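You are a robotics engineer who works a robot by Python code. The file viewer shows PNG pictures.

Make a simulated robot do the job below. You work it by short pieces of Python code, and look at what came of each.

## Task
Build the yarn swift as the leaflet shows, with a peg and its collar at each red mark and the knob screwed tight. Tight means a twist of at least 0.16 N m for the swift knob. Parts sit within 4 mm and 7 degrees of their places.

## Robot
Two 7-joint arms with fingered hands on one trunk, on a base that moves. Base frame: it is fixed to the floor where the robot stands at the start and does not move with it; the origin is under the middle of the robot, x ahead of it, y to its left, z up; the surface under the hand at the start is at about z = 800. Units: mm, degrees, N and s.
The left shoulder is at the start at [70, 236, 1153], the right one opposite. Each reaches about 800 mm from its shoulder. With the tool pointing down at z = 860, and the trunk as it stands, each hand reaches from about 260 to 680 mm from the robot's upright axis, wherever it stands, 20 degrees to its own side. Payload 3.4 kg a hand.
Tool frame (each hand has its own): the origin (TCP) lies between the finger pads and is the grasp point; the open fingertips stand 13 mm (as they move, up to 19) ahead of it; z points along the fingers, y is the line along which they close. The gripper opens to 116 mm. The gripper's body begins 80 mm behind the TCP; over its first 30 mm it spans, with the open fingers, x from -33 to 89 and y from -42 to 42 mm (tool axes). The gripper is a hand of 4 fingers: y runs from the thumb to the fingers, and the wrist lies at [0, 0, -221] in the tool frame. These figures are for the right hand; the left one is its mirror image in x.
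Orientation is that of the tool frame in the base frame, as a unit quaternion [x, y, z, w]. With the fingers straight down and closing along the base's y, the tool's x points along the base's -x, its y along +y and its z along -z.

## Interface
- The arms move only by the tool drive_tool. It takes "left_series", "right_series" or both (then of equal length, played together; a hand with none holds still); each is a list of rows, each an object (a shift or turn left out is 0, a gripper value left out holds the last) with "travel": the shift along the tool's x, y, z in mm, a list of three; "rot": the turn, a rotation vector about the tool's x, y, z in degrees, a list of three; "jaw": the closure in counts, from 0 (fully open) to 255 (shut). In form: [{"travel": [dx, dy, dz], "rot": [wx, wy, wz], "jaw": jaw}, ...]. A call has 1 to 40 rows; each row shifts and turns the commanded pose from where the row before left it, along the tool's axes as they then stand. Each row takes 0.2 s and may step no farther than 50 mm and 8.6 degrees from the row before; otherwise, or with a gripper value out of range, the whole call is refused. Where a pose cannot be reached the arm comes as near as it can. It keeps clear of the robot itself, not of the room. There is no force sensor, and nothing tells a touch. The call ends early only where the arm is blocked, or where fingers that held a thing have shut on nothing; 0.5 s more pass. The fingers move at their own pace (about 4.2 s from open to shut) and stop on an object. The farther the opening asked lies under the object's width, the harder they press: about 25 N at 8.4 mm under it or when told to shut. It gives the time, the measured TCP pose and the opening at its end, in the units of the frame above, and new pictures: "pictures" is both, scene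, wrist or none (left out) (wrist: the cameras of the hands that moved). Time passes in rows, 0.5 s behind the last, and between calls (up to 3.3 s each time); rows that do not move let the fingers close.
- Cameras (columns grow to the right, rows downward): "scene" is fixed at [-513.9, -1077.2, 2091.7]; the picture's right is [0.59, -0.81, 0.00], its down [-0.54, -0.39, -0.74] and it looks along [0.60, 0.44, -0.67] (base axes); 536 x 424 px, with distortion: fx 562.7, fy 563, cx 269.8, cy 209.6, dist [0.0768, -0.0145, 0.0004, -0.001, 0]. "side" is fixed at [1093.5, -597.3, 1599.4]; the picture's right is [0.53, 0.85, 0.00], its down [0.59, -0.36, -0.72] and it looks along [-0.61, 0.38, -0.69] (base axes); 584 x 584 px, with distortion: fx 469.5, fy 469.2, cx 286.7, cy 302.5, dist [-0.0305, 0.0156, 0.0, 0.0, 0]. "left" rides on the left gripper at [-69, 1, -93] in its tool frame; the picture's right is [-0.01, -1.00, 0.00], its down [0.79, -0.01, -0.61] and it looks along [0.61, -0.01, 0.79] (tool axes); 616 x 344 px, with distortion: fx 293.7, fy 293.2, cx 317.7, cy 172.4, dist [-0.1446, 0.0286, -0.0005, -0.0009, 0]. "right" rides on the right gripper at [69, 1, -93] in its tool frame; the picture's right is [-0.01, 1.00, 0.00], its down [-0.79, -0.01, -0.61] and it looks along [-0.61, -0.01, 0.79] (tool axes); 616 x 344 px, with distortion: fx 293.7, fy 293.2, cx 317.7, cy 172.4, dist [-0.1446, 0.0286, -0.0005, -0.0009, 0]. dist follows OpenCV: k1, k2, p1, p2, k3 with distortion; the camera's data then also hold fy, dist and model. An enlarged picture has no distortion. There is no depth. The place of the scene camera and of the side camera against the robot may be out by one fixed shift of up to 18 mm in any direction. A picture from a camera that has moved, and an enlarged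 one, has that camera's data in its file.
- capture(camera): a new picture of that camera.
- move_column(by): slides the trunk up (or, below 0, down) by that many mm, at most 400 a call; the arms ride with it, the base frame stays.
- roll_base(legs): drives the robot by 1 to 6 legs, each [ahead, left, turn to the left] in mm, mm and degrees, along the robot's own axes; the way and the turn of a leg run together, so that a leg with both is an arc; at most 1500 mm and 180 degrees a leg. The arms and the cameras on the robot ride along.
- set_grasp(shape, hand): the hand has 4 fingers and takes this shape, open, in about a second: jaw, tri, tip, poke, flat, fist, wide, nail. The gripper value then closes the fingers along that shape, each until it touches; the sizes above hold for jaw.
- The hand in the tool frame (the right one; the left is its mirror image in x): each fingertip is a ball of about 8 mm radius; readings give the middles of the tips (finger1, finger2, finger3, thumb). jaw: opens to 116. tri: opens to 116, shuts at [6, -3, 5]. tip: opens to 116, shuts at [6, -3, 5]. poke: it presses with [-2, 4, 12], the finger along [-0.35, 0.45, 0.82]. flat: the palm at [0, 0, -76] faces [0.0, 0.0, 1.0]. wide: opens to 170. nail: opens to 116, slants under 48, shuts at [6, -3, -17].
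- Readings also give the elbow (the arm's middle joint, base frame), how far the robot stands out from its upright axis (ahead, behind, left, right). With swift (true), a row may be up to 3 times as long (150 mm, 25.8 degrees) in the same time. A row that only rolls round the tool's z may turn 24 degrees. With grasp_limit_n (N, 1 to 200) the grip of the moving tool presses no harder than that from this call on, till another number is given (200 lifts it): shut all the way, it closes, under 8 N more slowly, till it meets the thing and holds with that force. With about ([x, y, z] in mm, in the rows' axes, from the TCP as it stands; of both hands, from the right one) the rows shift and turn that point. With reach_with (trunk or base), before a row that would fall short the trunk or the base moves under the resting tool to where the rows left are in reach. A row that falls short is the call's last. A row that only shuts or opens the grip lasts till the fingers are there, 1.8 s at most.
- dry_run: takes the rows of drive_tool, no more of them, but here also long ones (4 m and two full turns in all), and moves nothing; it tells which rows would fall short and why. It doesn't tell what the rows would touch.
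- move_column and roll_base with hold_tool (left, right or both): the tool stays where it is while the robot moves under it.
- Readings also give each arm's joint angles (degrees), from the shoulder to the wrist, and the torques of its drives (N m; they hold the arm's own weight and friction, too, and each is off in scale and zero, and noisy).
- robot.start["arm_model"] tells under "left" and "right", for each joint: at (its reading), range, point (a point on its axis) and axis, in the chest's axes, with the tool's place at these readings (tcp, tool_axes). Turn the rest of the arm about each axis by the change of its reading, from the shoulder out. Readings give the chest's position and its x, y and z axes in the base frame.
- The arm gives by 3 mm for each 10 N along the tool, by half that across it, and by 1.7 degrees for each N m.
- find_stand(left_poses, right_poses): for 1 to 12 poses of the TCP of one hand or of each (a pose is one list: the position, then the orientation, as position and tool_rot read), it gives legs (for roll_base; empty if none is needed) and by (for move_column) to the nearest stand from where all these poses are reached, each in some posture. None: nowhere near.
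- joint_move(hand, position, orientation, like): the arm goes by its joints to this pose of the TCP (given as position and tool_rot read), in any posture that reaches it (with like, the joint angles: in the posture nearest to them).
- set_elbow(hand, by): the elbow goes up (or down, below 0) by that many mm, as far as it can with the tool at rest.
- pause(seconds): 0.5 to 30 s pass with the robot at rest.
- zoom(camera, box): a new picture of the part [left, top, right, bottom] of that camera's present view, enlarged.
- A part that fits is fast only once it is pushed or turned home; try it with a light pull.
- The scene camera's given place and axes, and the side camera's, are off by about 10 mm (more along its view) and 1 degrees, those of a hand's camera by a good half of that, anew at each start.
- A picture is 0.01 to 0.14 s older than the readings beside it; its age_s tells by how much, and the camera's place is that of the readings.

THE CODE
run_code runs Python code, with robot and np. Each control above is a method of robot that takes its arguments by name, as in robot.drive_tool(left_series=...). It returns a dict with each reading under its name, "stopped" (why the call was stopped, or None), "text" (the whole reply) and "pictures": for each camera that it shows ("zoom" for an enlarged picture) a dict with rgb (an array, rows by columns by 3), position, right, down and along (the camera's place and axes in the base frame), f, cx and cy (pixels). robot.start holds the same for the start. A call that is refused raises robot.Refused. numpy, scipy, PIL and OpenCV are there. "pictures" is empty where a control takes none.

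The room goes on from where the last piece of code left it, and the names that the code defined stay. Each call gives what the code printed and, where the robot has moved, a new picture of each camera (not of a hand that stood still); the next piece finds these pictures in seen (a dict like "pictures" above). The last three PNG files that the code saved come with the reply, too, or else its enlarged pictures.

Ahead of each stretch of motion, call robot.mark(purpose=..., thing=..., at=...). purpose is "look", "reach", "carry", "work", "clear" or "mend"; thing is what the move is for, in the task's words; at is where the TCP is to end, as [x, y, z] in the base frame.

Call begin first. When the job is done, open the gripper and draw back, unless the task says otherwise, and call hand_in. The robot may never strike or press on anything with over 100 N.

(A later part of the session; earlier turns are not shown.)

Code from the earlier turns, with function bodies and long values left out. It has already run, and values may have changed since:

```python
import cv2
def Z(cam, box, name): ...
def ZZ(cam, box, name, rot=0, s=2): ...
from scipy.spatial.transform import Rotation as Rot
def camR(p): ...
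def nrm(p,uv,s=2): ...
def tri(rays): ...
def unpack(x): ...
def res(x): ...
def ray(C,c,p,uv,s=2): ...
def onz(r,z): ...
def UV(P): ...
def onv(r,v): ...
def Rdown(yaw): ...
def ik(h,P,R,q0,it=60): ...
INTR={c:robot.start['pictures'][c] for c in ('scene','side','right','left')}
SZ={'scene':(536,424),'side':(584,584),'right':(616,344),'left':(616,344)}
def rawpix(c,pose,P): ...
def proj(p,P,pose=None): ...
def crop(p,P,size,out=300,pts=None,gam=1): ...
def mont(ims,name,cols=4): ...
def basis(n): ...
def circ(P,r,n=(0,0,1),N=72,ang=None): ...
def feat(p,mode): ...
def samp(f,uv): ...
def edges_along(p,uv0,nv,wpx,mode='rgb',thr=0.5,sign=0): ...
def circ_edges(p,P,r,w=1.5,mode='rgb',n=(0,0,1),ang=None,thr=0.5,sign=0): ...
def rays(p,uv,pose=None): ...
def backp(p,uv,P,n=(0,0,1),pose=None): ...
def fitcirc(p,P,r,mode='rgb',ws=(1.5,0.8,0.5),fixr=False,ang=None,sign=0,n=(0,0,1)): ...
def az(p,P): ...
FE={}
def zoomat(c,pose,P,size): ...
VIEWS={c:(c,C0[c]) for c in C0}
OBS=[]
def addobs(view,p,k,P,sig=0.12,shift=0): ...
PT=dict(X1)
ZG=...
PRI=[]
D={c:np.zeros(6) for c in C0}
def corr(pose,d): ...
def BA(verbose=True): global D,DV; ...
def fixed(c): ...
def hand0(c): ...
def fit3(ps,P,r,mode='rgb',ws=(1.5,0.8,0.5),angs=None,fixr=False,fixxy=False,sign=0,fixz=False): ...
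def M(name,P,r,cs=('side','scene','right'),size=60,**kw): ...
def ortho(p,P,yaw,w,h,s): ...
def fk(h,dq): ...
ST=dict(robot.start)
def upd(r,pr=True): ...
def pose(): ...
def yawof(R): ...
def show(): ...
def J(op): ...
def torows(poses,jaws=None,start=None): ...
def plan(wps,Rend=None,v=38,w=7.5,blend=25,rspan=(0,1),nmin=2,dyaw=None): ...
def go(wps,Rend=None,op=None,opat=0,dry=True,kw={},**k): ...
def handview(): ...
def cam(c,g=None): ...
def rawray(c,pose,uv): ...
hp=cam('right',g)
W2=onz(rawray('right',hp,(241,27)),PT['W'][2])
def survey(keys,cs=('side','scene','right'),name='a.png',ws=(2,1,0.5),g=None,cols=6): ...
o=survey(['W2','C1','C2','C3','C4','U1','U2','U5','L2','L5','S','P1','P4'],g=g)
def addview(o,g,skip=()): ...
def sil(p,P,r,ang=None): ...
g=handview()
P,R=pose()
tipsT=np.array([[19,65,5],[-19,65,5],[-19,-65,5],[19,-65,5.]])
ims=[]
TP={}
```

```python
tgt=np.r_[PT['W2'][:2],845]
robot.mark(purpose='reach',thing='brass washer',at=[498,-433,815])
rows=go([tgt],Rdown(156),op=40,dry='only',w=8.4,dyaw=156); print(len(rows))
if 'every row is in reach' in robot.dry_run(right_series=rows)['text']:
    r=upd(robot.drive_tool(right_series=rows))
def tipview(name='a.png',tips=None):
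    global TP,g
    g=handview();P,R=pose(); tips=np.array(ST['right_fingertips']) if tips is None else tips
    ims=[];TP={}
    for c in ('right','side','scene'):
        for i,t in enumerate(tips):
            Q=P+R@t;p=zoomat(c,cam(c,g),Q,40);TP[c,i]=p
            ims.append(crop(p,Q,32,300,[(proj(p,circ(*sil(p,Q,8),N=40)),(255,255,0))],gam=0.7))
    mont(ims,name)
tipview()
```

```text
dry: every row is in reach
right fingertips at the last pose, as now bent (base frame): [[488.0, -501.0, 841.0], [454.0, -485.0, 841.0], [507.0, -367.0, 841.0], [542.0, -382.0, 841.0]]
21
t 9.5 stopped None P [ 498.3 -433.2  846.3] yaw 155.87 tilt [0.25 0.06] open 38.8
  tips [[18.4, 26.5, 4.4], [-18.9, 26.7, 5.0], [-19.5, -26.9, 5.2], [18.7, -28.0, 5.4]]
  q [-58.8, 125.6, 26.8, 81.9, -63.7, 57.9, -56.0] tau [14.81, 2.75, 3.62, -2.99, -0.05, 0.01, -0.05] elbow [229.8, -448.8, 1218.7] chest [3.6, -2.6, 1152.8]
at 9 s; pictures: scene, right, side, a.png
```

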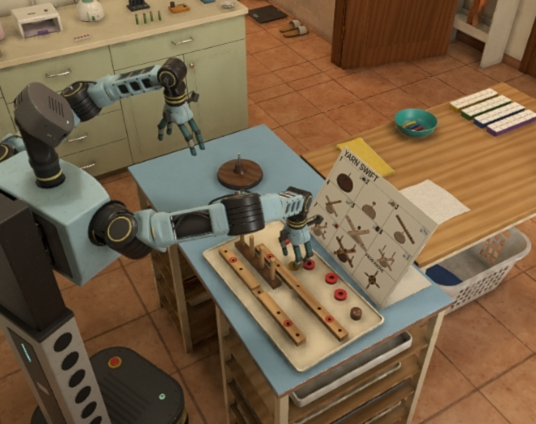

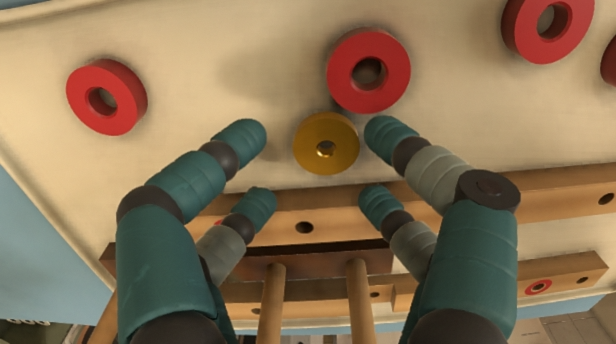

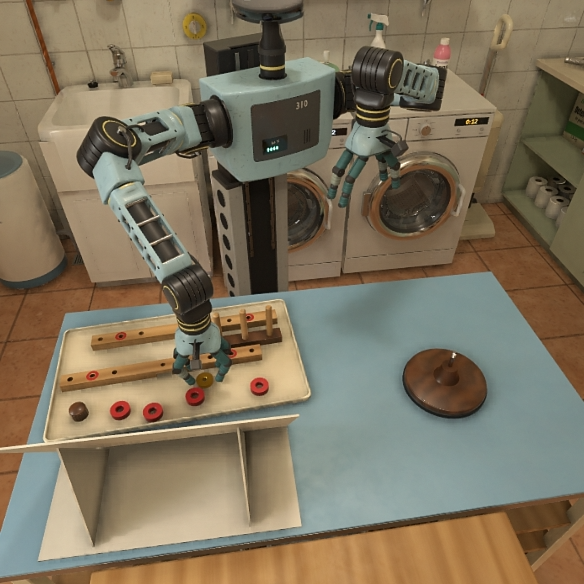

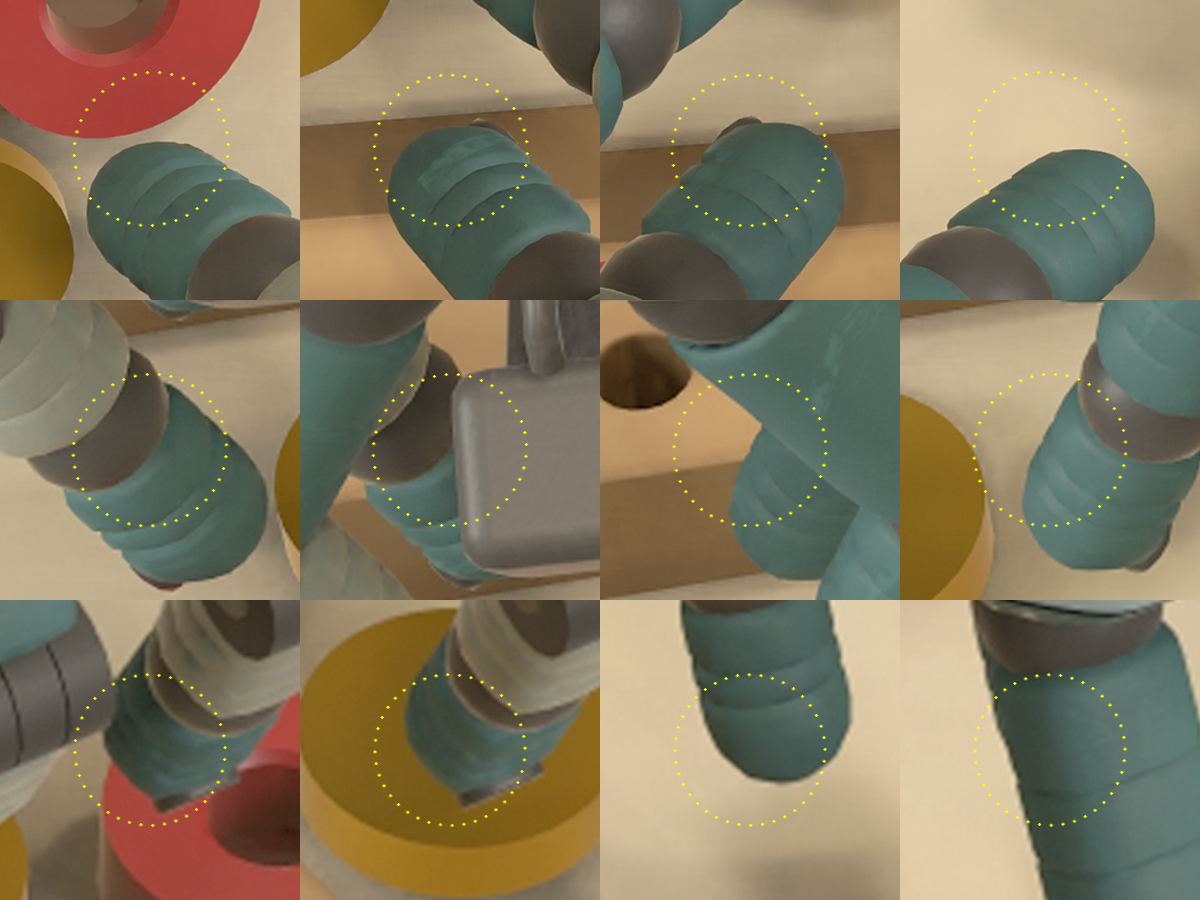

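```python
FE.update({k:(5.6,'rgb',1) for k in ('L1','L3','L4','L6','U1','U3','U4','U6')})
o=survey(['W2','C1','C2','C3','U3','U4','L5','L4','UC'],cs=('right',),g=g,ws=(6,4,2,1,0.5))
o.update(survey(['W2'],cs=('side',),g=g,name=None))
```

```text
right W2 [-2.27  0.35  0.  ] r 17.25 n 22 BAD
right C1 [ 1.42 -0.07  0.  ] r 20.39 n 16 BAD
right C2 [0.59 1.22 0.  ] r 20.38 n 15 BAD
right U3 [ 8.55 -2.99  0.  ] r 10.15 n 14 BAD
right UC [ 4.1  -1.09  0.  ] r 7.44 n 19 BAD
side W2 [0.04 0.02 0.  ] r 17.92 n 72
at 9 s; pictures: a.png
```

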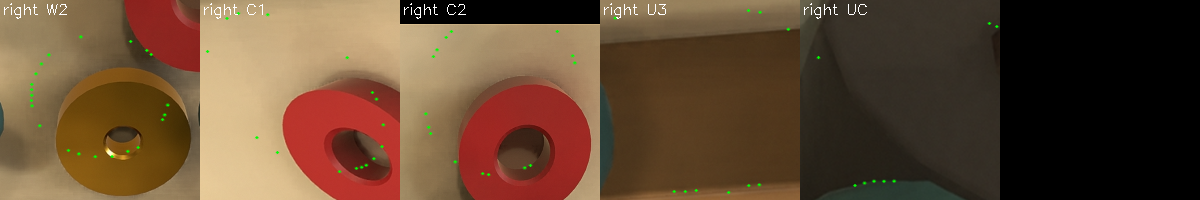

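```python
hp=cam('right',g)
seed=dict(W2=(326,147),C1=(102,100),C2=(370,73),U3=(305,227),L5=(538,287),U4=(606,199),C3=(553,19))
o2={};ims=[]
for k,uv in seed.items():
    Q=onz(rawray('right',hp,uv),PT[k][2]); r,mode,sg=FE[k]
    p=zoomat('right',hp,Q,max(3*r,30)); f=fitcirc(p,Q,r,mode,sign=sg,ws=(1.5,1,0.5,0.4)); print(k,f['P']-PT[k],f['r'],f['n']); o2['right',k]=(p,f)
    ims.append(crop(p,f['P'],r*2.8,200,[(f['e'],(0,255,0))]))
mont(ims,'b.png')
o2['side','W2']=o['side','W2']
v2=addview(o2,g); BA(); print(PT['W2'],PT['C2'],PT['S'])
tipview(tips=np.array([[19,27.3,5],[-19,27.3,5],[-19,-27.3,5],[19,-27.3,5.]]))
```

```text
W2 [-16.48   0.24   0.  ] 17.868933964404395 72
C1 [-16.57  -0.17   0.  ] 18.852349100838897 71
C2 [-16.55   0.3    0.  ] 18.86023083922926 72
U3 [-16.42   0.22   0.  ] 5.518094448708802 66
L5 [-17.05   0.36   0.  ] 12.36197327631993 72
U4 [-16.7    0.48   0.  ] 5.5502955091364194 62
C3 [-16.61   0.5    0.  ] 18.884043400780893 51
cost 17.4532429391702 135
scene [-3.91 11.06 12.96  0.98 -0.06  0.19] +- [3.27 2.6  3.32 0.04 0.12 0.11]
side [ 4.34  8.71  3.97  0.57 -0.79  0.16] +- [1.87 2.5  2.55 0.05 0.12 0.11]
right [ 0.48 -5.53 -8.73  0.15  0.16  0.66] +- [0.38 1.96 2.53 0.08 0.11 0.14]
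left [ 4.37  6.31  4.38  0.3  -0.09 -0.3 ] +- [0.88 2.16 2.6  0.11 0.14 0.16]
 view right [ 0.14  0.08 -0.15 -0.02  0.05  0.07]
 view left [ 0.05  0.07  0.05  0.02 -0.01 -0.02]
 view r4 [-0.1  -0.18  0.27  0.01 -0.03  0.01]
 view r5 [-0.04  0.04 -0.2   0.03 -0.01 -0.04]
[ 489.61 -434.88  811.06] [ 519.22 -468.91  815.  ] [755.45 -15.1  900.41]
at 9 s; pictures: b.png, a.png
```

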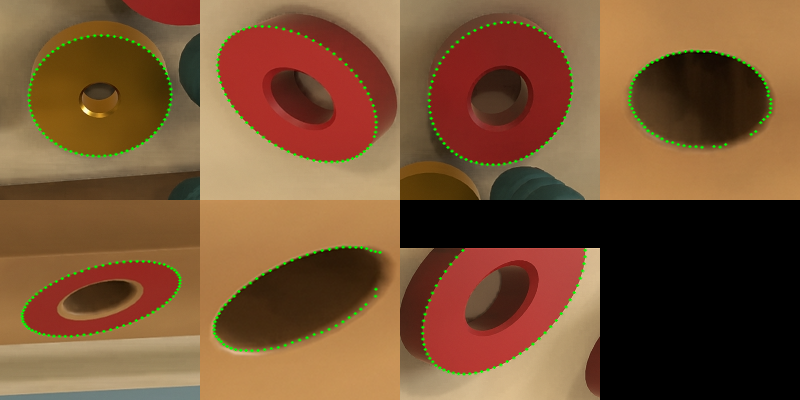

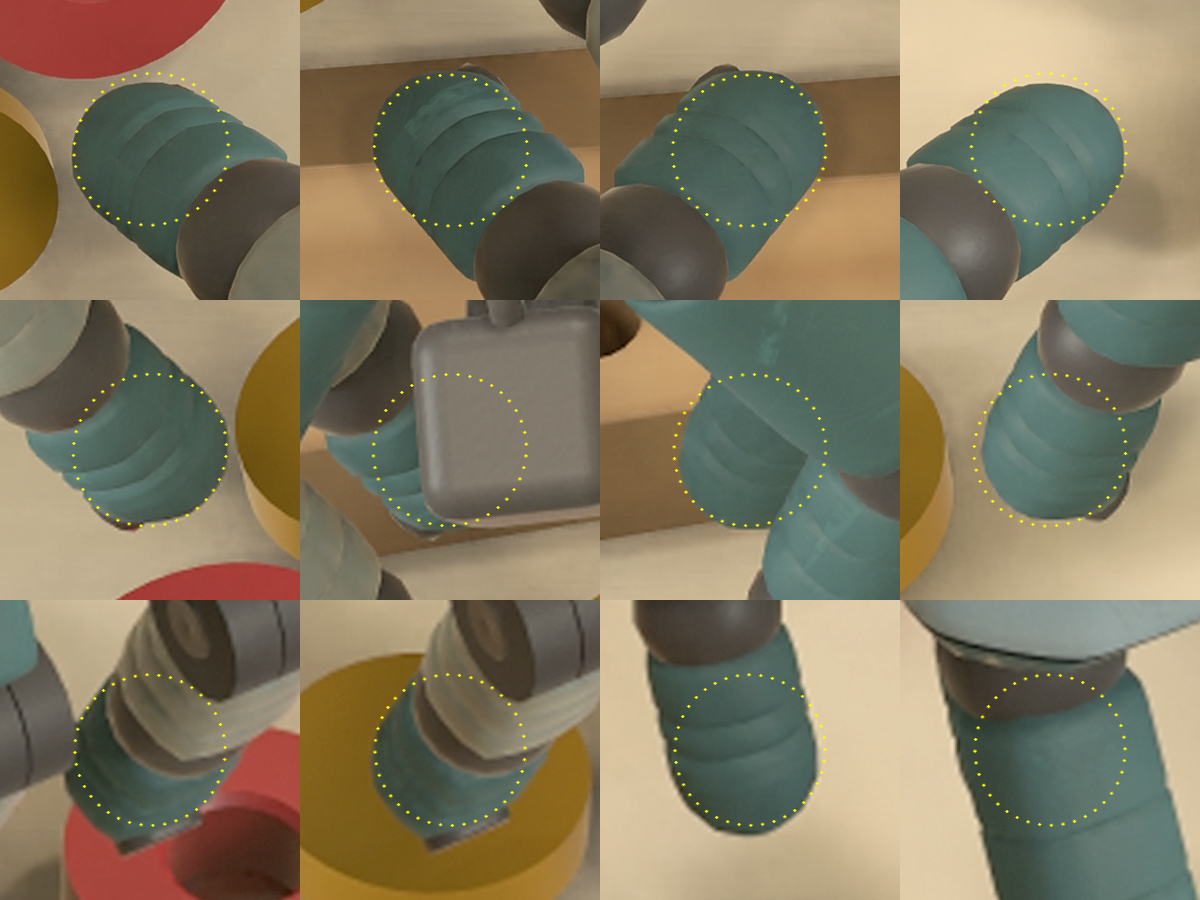

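```python
PRI.append(lambda Dd,X:[(X['W2'][2]-811.0)/0.4]); BA(False)
tgt=np.r_[PT['W2'][:2],817.0]
robot.mark(purpose='reach',thing='brass washer',at=[float(v) for v in tgt])
upd(robot.set_grasp(shape='jaw',hand='right'),False)
r=go([tgt+[0,0,22],tgt],Rdown(158),op=64,dry=False,v=7,blend=8)
def look(P,size,name='a.png',cs=('right','side','scene'),out=420,gam=0.8,ov=None):
    global LK,g
    g=handview();LK={};ims=[]
    for c in cs:
        p=zoomat(c,cam(c,g),P,size*1.1);LK[c]=p
        ims.append(crop(p,np.array(P,float),size,out,[(proj(p,q),(0,255,0)) for q in (ov or [])],gam=gam))
    if name: mont(ims,name,len(cs))
    return ims
_=look(PT['W2'],130)
```

```text
t 12.4 stopped None P [ 489.4 -434.2  818.7] yaw 157.85 tilt [-0.02 -0.11] open 63.2
  tips [[19.1, 40.4, 4.5], [-18.9, 40.2, 5.1], [-19.1, -39.3, 3.8], [19.2, -40.9, 3.7]]
  q [-61.0, 127.2, 23.2, 82.1, -61.8, 52.5, -58.5] tau [13.25, 3.01, 2.96, -2.33, 0.1, -0.19, 0.04] elbow [234.0, -447.2, 1215.9] chest [3.2, -2.5, 1153.0]
at 12 s; pictures: scene, right, side, a.png
```

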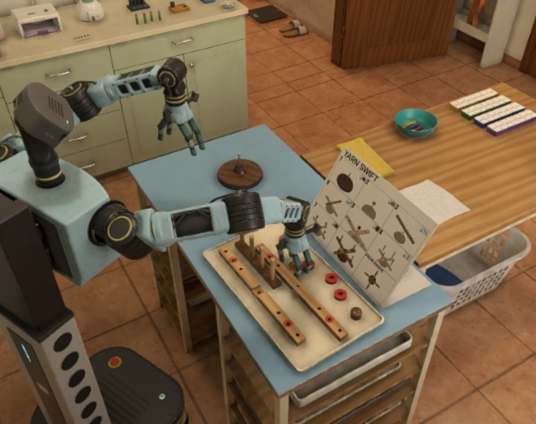

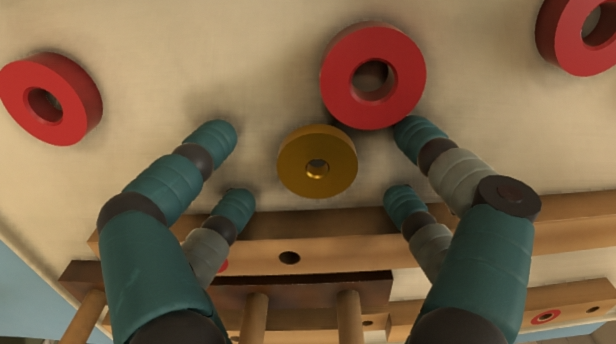

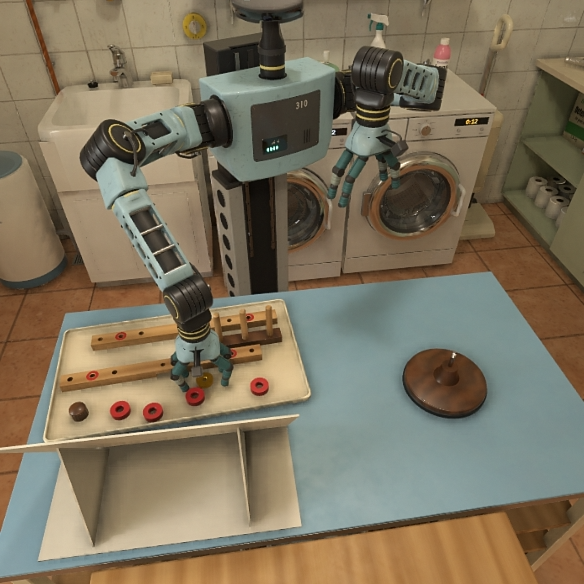

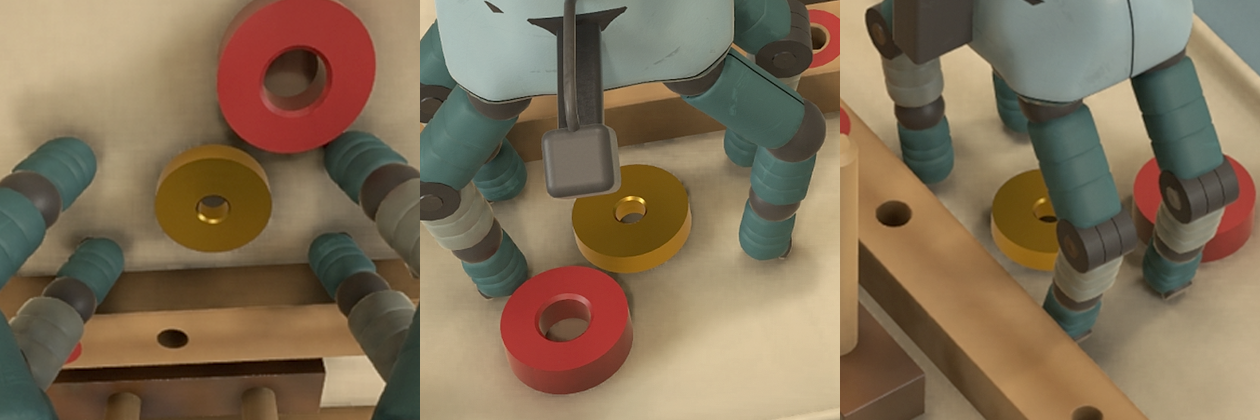

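```python
o=survey(['W2','C1','C2','U3','L5','C3'],cs=('right',),g=g,name=None)
v3=addview(o,g); BA()
MOUNT=[]
def addmount(g):
    P,R=pose(); MOUNT.append(np.r_[R.T@(g[0]-P),Rot.from_matrix(R.T@g[1]).as_rotvec()])
addmount(g); print(MOUNT, g[0])
ims=[];P,R=pose()
for c,i in (('side',3),('side',0),('scene',0),('scene',2),('right',1),('right',2)):
    t=np.array([[19,39.8,5],[-19,39.8,5],[-19,-39.8,5],[19,-39.8,5.]])[i];Q=P+R@t;p=zoomat(c,cam(c,g),Q,45)
    ims.append(crop(p,Q,36,400,[(proj(p,circ(*sil(p,Q,8),N=40)),(255,255,0))],gam=0.8))
mont(ims,'a.png',3)
```

```text
right W2 [-0.24 -1.02  0.  ] r 18.12 n 72 
right C1 [ 0.48 -0.11  0.  ] r 19.09 n 71 
right C2 [ 0.11 -1.33  0.  ] r 19.15 n 71 
right U3 [-1.03 -0.57  0.  ] r 5.66 n 65 
right L5 [-4.31 -3.23  0.  ] r 12.58 n 72 
right C3 [ 0.14 -2.47  0.  ] r 19.21 n 37 
cost 22.879310991183992 148
scene [-3.29 11.21 15.12  0.98 -0.06  0.19] +- [3.25 1.2  2.84 0.04 0.12 0.11]
side [ 4.14  9.16  4.99  0.57 -0.8   0.16] +- [1.86 0.98 1.66 0.05 0.12 0.11]
right [ 0.23 -5.54 -8.08  0.18  0.13  0.65] +- [0.35 0.36 0.55 0.07 0.11 0.13]
left [ 5.11  5.91  4.73  0.3  -0.08 -0.31] +- [0.84 1.09 1.1  0.11 0.14 0.16]
 view right [ 0.14  0.15 -0.12 -0.06  0.07  0.07]
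 view left [ 0.06  0.06  0.05  0.02 -0.01 -0.02]
 view r4 [-0.09 -0.05 -0.02  0.   -0.02 -0.01]
 view r5 [ 0.27 -0.16 -0.78  0.02  0.05 -0.04]
 view r6 [-0.33  0.    0.91  0.04 -0.1   0.01]
[array([ 68.55,   1.13, -93.57,  -0.51,  -0.51,   1.52])] [ 552.5 -460.9  912.3]
at 12 s; pictures: a.png
```

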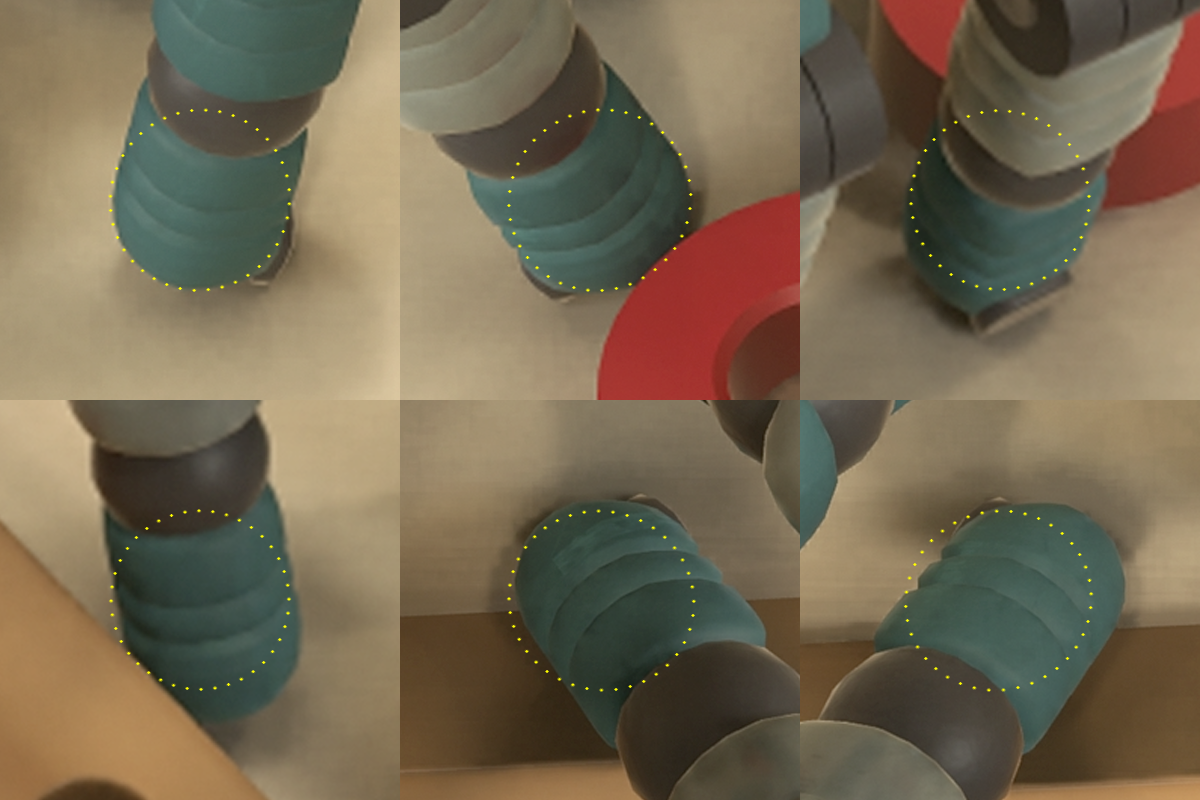

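```python
r=upd(robot.drive_tool(right_series=[{'travel':[0,0,0.5],'jaw':255},{'jaw':255},{},{},{},{},{},{}],grasp_limit_n=10))
print(r['text'][:200])
_=look(PT['W2'],90)
```

```text
t 16.7 stopped None P [ 489.4 -434.7  821.5] yaw 157.99 tilt [ 0.16 -0.38] open 9.4
  tips [[19.2, 6.4, 1.9], [-19.3, 10.4, 2.7], [-19.0, -14.7, 0.7], [18.8, -6.1, 3.0]]
  q [-60.7, 127.3, 23.1, 82.2, -61.9, 52.7, -58.5] tau [9.44, 2.7, 2.34, -0.97, 0.46, -0.22, 0.04] elbow [234.0, -447.2, 1215.9] chest [2.3, -2.4, 1153.4]
time_s: 16.7
left_position: [464.9, -33.6, 1123.9]
left_tool_rot: [0.001, 1.0, 0.001, -0.002]
left_opening: 115.7
left_shape: jaw
left_fingertips: [[-19.0, 66.0, 4.9], [19.1, 65.9, 5.1], [18.8, -65.8,
at 17 s; pictures: scene, right, side, a.png
```

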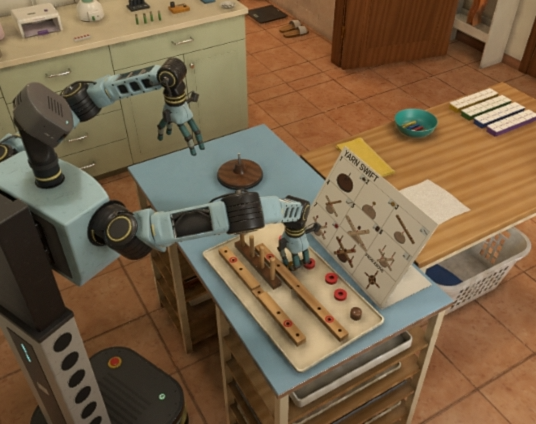

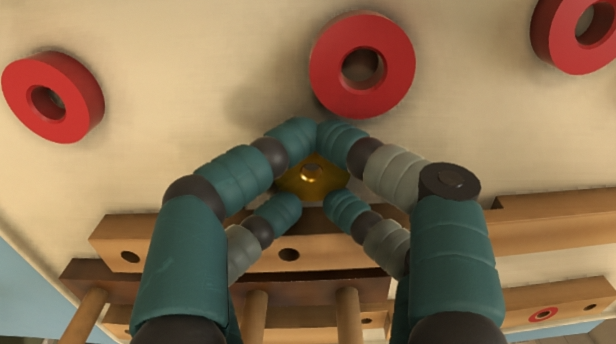

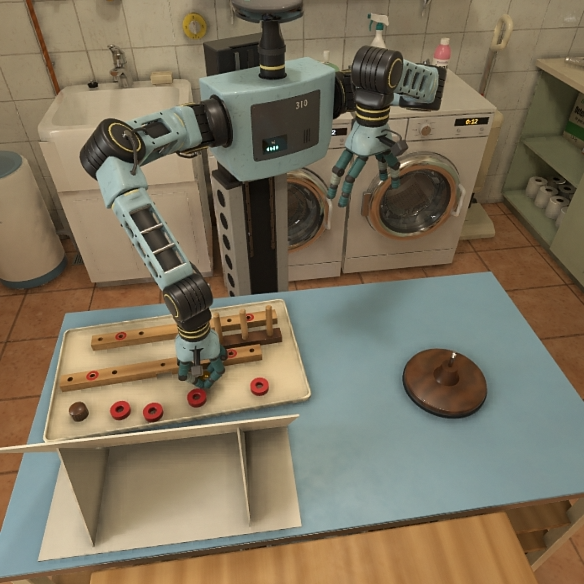

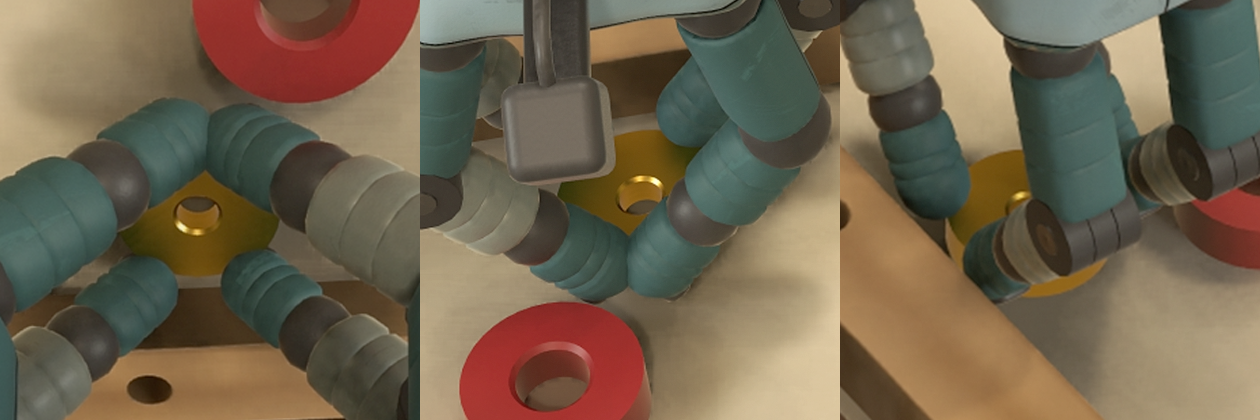

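```python
P,R=pose()
p=zoomat('right',cam('right',g),PT['W2'],30); Q=onz(rawray('right',cam('right',g),(311,174)),811); f=fitcirc(p,Q,5.4,ws=(1,0.5)); print(f['P'],f['r'],f['n'],R.T@(f['P']-P))
ims=look(PT['W2']+[0,0,4],60,name=None,out=600,gam=0.6)
p=zoomat('left',cam('left'),PT['U1'],250); ims.append(crop(p,PT['U1'],250,600))
mont(ims,'a.png',2)
```

```text
[ 489.31 -431.99  811.  ] 5.223875741369939 54 [-1.15 -2.54 10.48]
at 17 s; pictures: a.png
```

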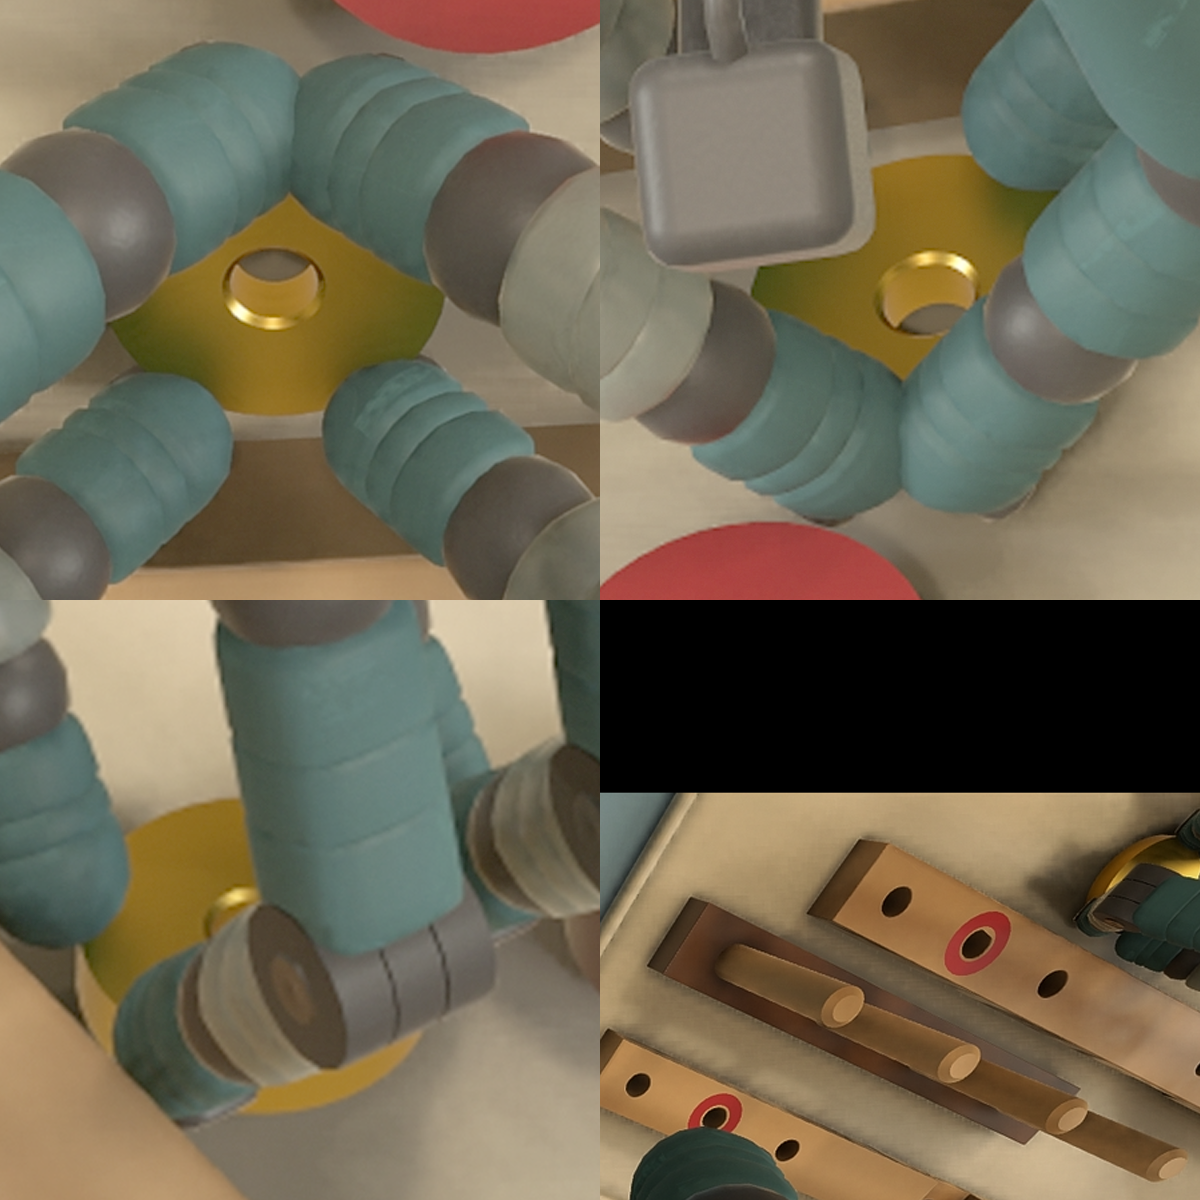

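```python
PT['W3']=f['P'].copy(); FE['W3']=FE['W2']
robot.mark(purpose='mend',thing='brass washer',at=[489,-432,830])
r=upd(robot.drive_tool(right_series=[{'travel':[0,0,-5],'jaw':J(40)},{'travel':[-0.5,-1.2,-6]},{'travel':[-0.5,-1.2,-3]}]))
upd(robot.set_grasp(shape='nail',hand='right'))
r=upd(robot.drive_tool(right_series=[{'jaw':J(34)},{},{},{},{},{}]))
P,R=pose()
ims=look(P+[0,0,5],110,name=None,out=600,gam=0.6)
mont(ims,'a.png',2)
```

```text
t 18.0 stopped None P [ 487.7 -433.   830.4] yaw 157.85 tilt [-0.04 -0.23] open 40.0
  tips [[18.9, 28.5, 5.6], [-19.1, 28.6, 5.3], [-18.9, -28.3, 4.7], [19.1, -28.4, 4.9]]
  q [-58.4, 126.8, 22.5, 83.5, -62.2, 53.9, -57.9] tau [15.83, 3.1, 3.35, -2.93, -0.04, 0.08, -0.02] elbow [231.3, -448.4, 1220.8] chest [3.5, -0.8, 1152.6]
t 18.9 stopped None P [ 487.6 -433.   830.5] yaw 157.85 tilt [-0.04 -0.23] open 115.3
  tips [[18.7, 65.0, 5.3], [-18.4, 65.7, 5.5], [-18.7, -65.3, 6.0], [19.0, -65.3, 4.7]]
  q [-58.4, 126.8, 22.5, 83.5, -62.2, 53.9, -57.9] tau [14.92, 2.87, 3.2, -3.0, -0.06, 0.01, -0.03] elbow [231.3, -448.4, 1220.8] chest [3.4, -0.9, 1152.6]
t 21.6 stopped None P [ 487.7 -433.   830.4] yaw 157.85 tilt [-0.04 -0.23] open 34.9
  tips [[19.0, 25.1, -17.0], [-19.6, 25.2, -17.2], [-18.8, -25.3, -17.0], [19.3, -25.3, -17.4]]
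  q [-58.4, 126.8, 22.5, 83.5, -62.2, 53.9, -57.9] tau [15.23, 2.82, 3.26, -2.97, -0.05, 0.0, -0.04] elbow [231.3, -448.4, 1220.8] chest [3.4, -0.8, 1152.6]
at 22 s; pictures: scene, right, side, a.png
```

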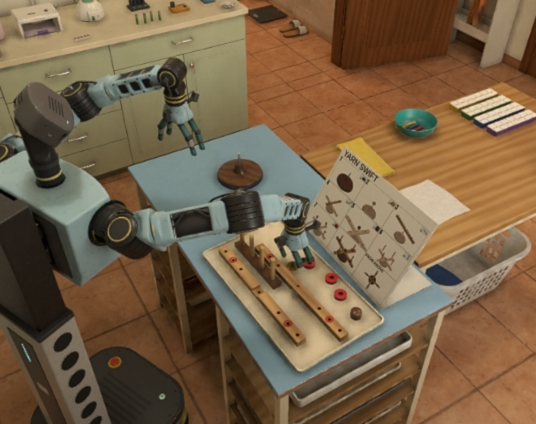

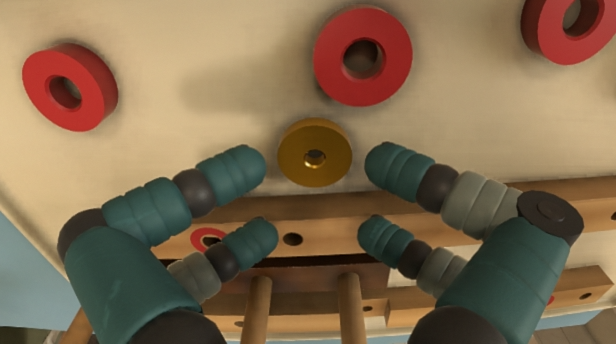

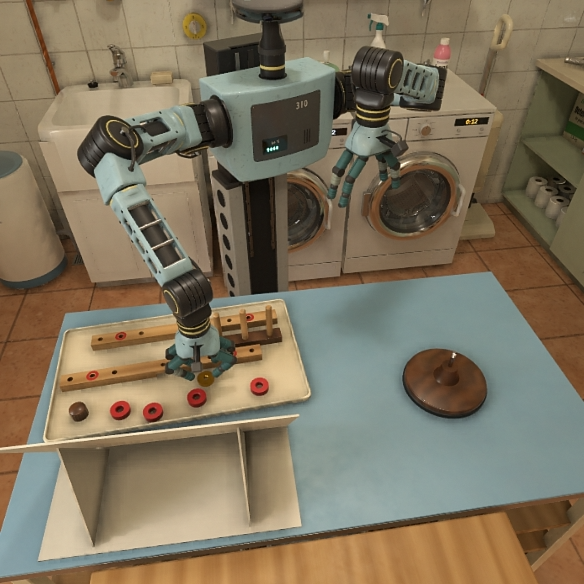

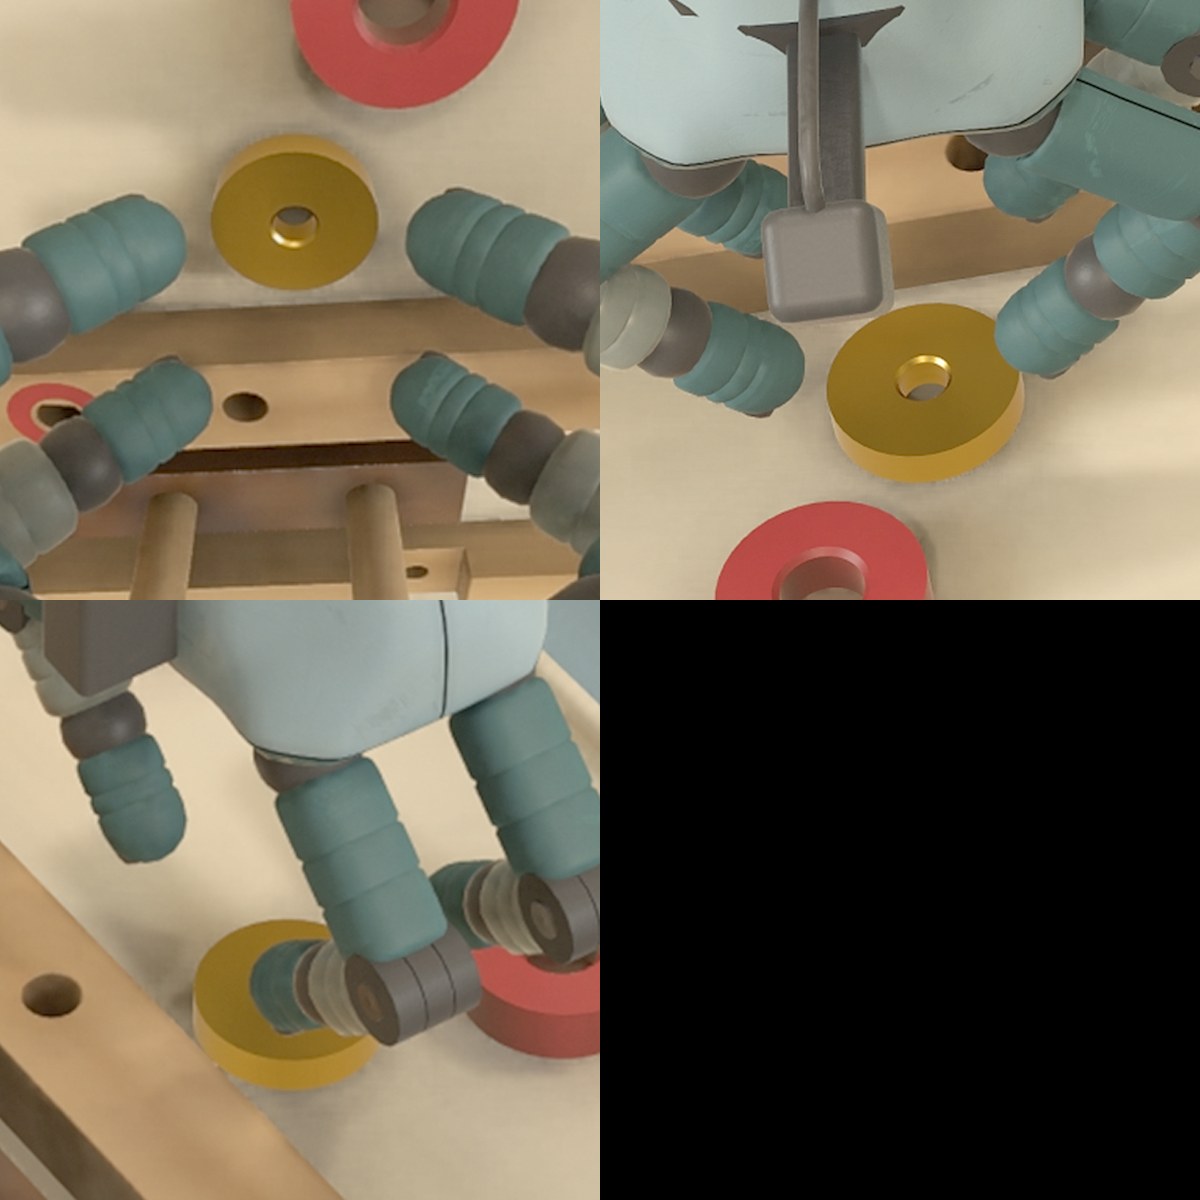

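```python
hp=cam('right',g); addmount(g)
PT['C2b']=onz(rawray('right',hp,(363,56)),PT['C2'][2]);FE['C2b']=FE['C2'];ZG['col'].append('C2b');ZG['w'].append('W3')
o=survey(['W3','C2b','C1','C3','U3','U2','U1','U5'],g=g,name='b.png',ws=(2.5,1.5,0.8,0.5))
tipview(tips=np.array([[19,25.2,-17],[-19,25.2,-17],[-19,-25.2,-17],[19,-25.2,-17.]]))
```

```text
side W3 [-1.84  0.28  0.  ] r 17.90 n 66 
side C2b [-2.01  0.83  0.  ] r 18.92 n 72 
side C1 [-0.06  0.01  0.  ] r 18.92 n 72 
side C3 [-0.09  0.04  0.  ] r 18.92 n 72 
side U3 [-0.03  0.02  0.  ] r 5.53 n 44 
side U2 [-0.08 -0.13  0.  ] r 12.46 n 22 BAD
side U1 [0.01 0.07 0.  ] r 5.52 n 72 
side U5 [-0.09  0.03  0.  ] r 12.33 n 72 
scene W3 [-1.84  0.28  0.  ] r 17.88 n 55 
scene C2b [-2.    0.73  0.  ] r 18.84 n 41 
scene C1 [-0.35 -0.34  0.  ] r 17.09 n 17 BAD
scene C3 [-0.07  0.03  0.  ] r 18.91 n 72 
scene U3 [-0.03  0.06  0.  ] r 5.53 n 72 
scene U2 [-0.02  0.04  0.  ] r 12.28 n 59 
scene U1 [0.66 1.6  0.  ] r 7.77 n 27 BAD
scene U5 [-0.06  0.05  0.  ] r 12.30 n 72 
right W3 [-1.64 -0.01  0.  ] r 17.86 n 72 
right C2b [-1.87  0.52  0.  ] r 18.88 n 72 
right C1 [ 0.12 -0.2   0.  ] r 18.91 n 71 
right C3 [ 0.08 -0.25  0.  ] r 18.91 n 44 
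right U3 [ 0.16 -0.31  0.  ] r 5.53 n 63 
right U2 [ 0.25 -0.27  0.  ] r 12.23 n 49 
right U1 [-0.48  1.17  0.  ] r 7.24 n 13 BAD
at 22 s; pictures: b.png, a.png
```

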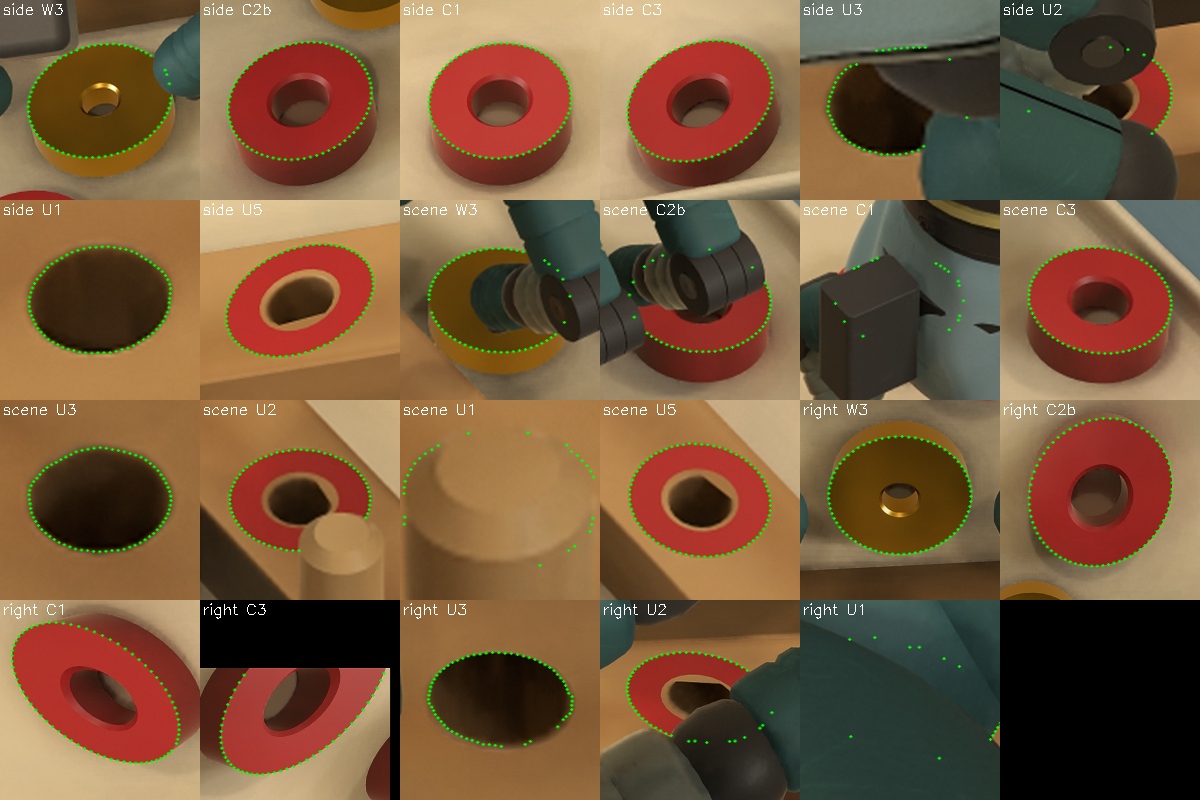

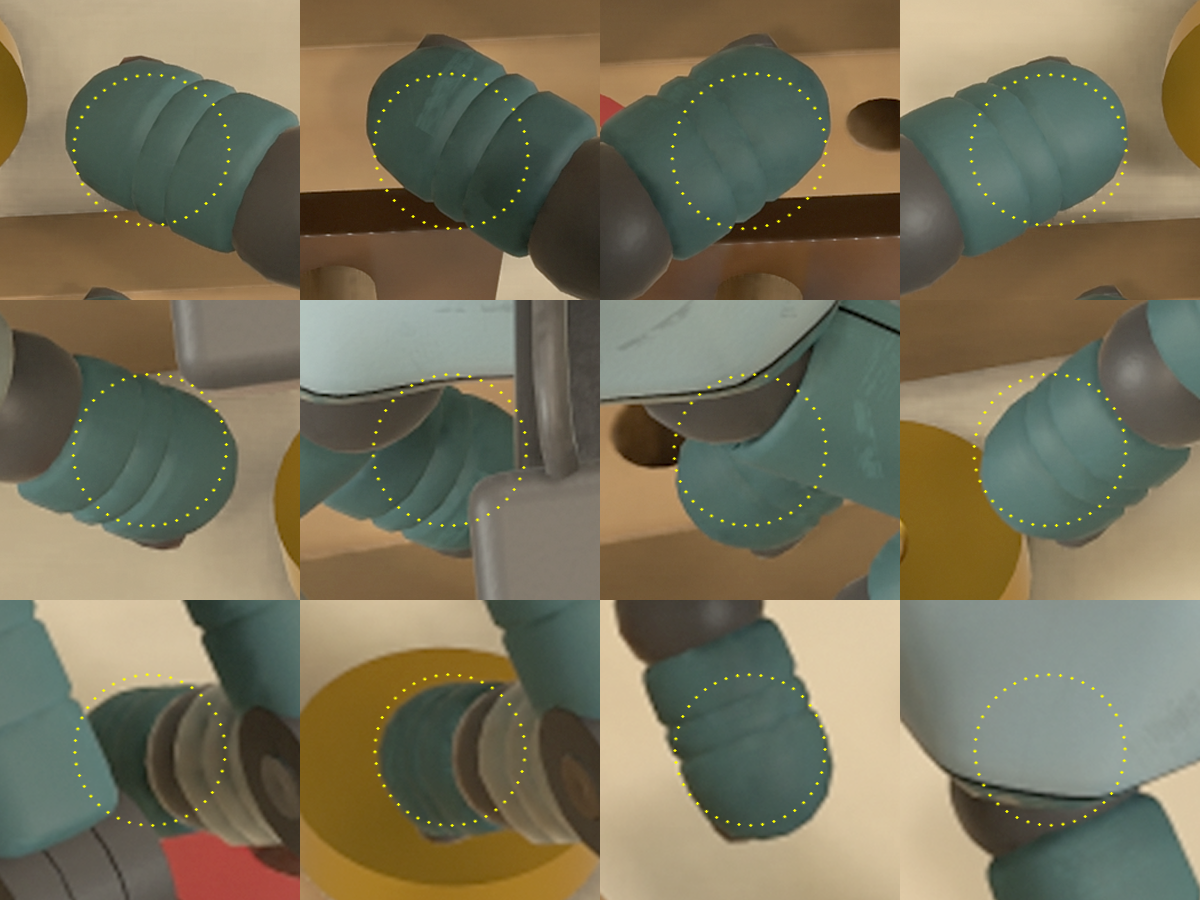

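```python
v=addview(o,g); PRI[0]=lambda Dd,X:[(X['W2'][2]-813.2)/0.3]; BA()
print(PT['W3'],PT['C2b'],PT['S'])
tgt=np.r_[PT['W3'][:2],795.8]
robot.mark(purpose='reach',thing='brass washer',at=[float(v) for v in tgt])
r=go([tgt+[0,0,20],tgt],Rdown(158),op=30,dry=False,v=9,blend=8)
r=upd(robot.drive_tool(right_series=[{'jaw':J(16)},{},{}],grasp_limit_n=5))
ims=look(PT['W3'],70,name=None,out=600,gam=0.6)
mont(ims,'a.png',2)
```

```text
cost 23.612444276126364 164
scene [-3.16  9.73 14.07  0.99 -0.07  0.19] +- [3.24 1.16 2.7  0.04 0.12 0.11]
side [ 4.02  7.6   3.64  0.57 -0.8   0.16] +- [1.85 0.94 1.59 0.05 0.12 0.11]
right [ 0.18 -4.22 -9.74  0.17  0.14  0.65] +- [0.33 0.3  0.46 0.07 0.11 0.13]
left [ 5.22  7.17  3.11  0.3  -0.08 -0.31] +- [0.81 1.07 1.07 0.11 0.14 0.16]
 view right [ 0.14  0.15 -0.08 -0.05  0.07  0.07]
 view left [ 0.06  0.07  0.04  0.02 -0.01 -0.02]
 view r4 [-0.09 -0.06 -0.05  0.01 -0.02 -0.  ]
 view r5 [ 0.34 -0.19 -0.84  0.03  0.05 -0.04]
 view r6 [-0.26 -0.02  0.85  0.05 -0.1   0.01]
 view r7 [-0.12  0.07  0.04 -0.03  0.01 -0.  ]
[ 487.52 -431.76  813.18] [ 523.97 -467.45  817.13] [755.24 -15.96 902.41]
t 23.4 stopped None P [ 489.4 -432.   796.8] yaw 157.85 tilt [-0.04 -0.23] open 30.0
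  tips [[18.4, 22.8, -16.8], [-18.7, 23.3, -16.9], [-19.3, -22.8, -16.5], [19.3, -23.8, -18.4]]
  q [-65.1, 128.7, 23.8, 80.5, -61.0, 49.8, -58.6] tau [13.32, 2.35, 2.57, -2.37, -0.02, -0.11, 0.02] elbow [243.6, -443.8, 1201.9] chest [3.0, -0.5, 1152.6]
t 24.6 stopped None P [ 488.  -430.9  795.8] yaw 157.85 tilt [-0.04 -0.23] open 18.4
  tips [[18.4, 15.0, -19.0], [-18.9, 15.8, -19.4], [-18.5, -15.7, -18.7], [20.1, -15.7, -18.5]]
  q [-65.2, 128.7, 23.8, 80.6, -61.1, 49.6, -58.5] tau [16.23, 2.09, 3.17, -2.95, -0.03, 0.0, -0.03] elbow [245.3, -441.7, 1206.3] chest [3.4, -0.9, 1152.5]
at 25 s; pictures: scene, right, side, a.png
```

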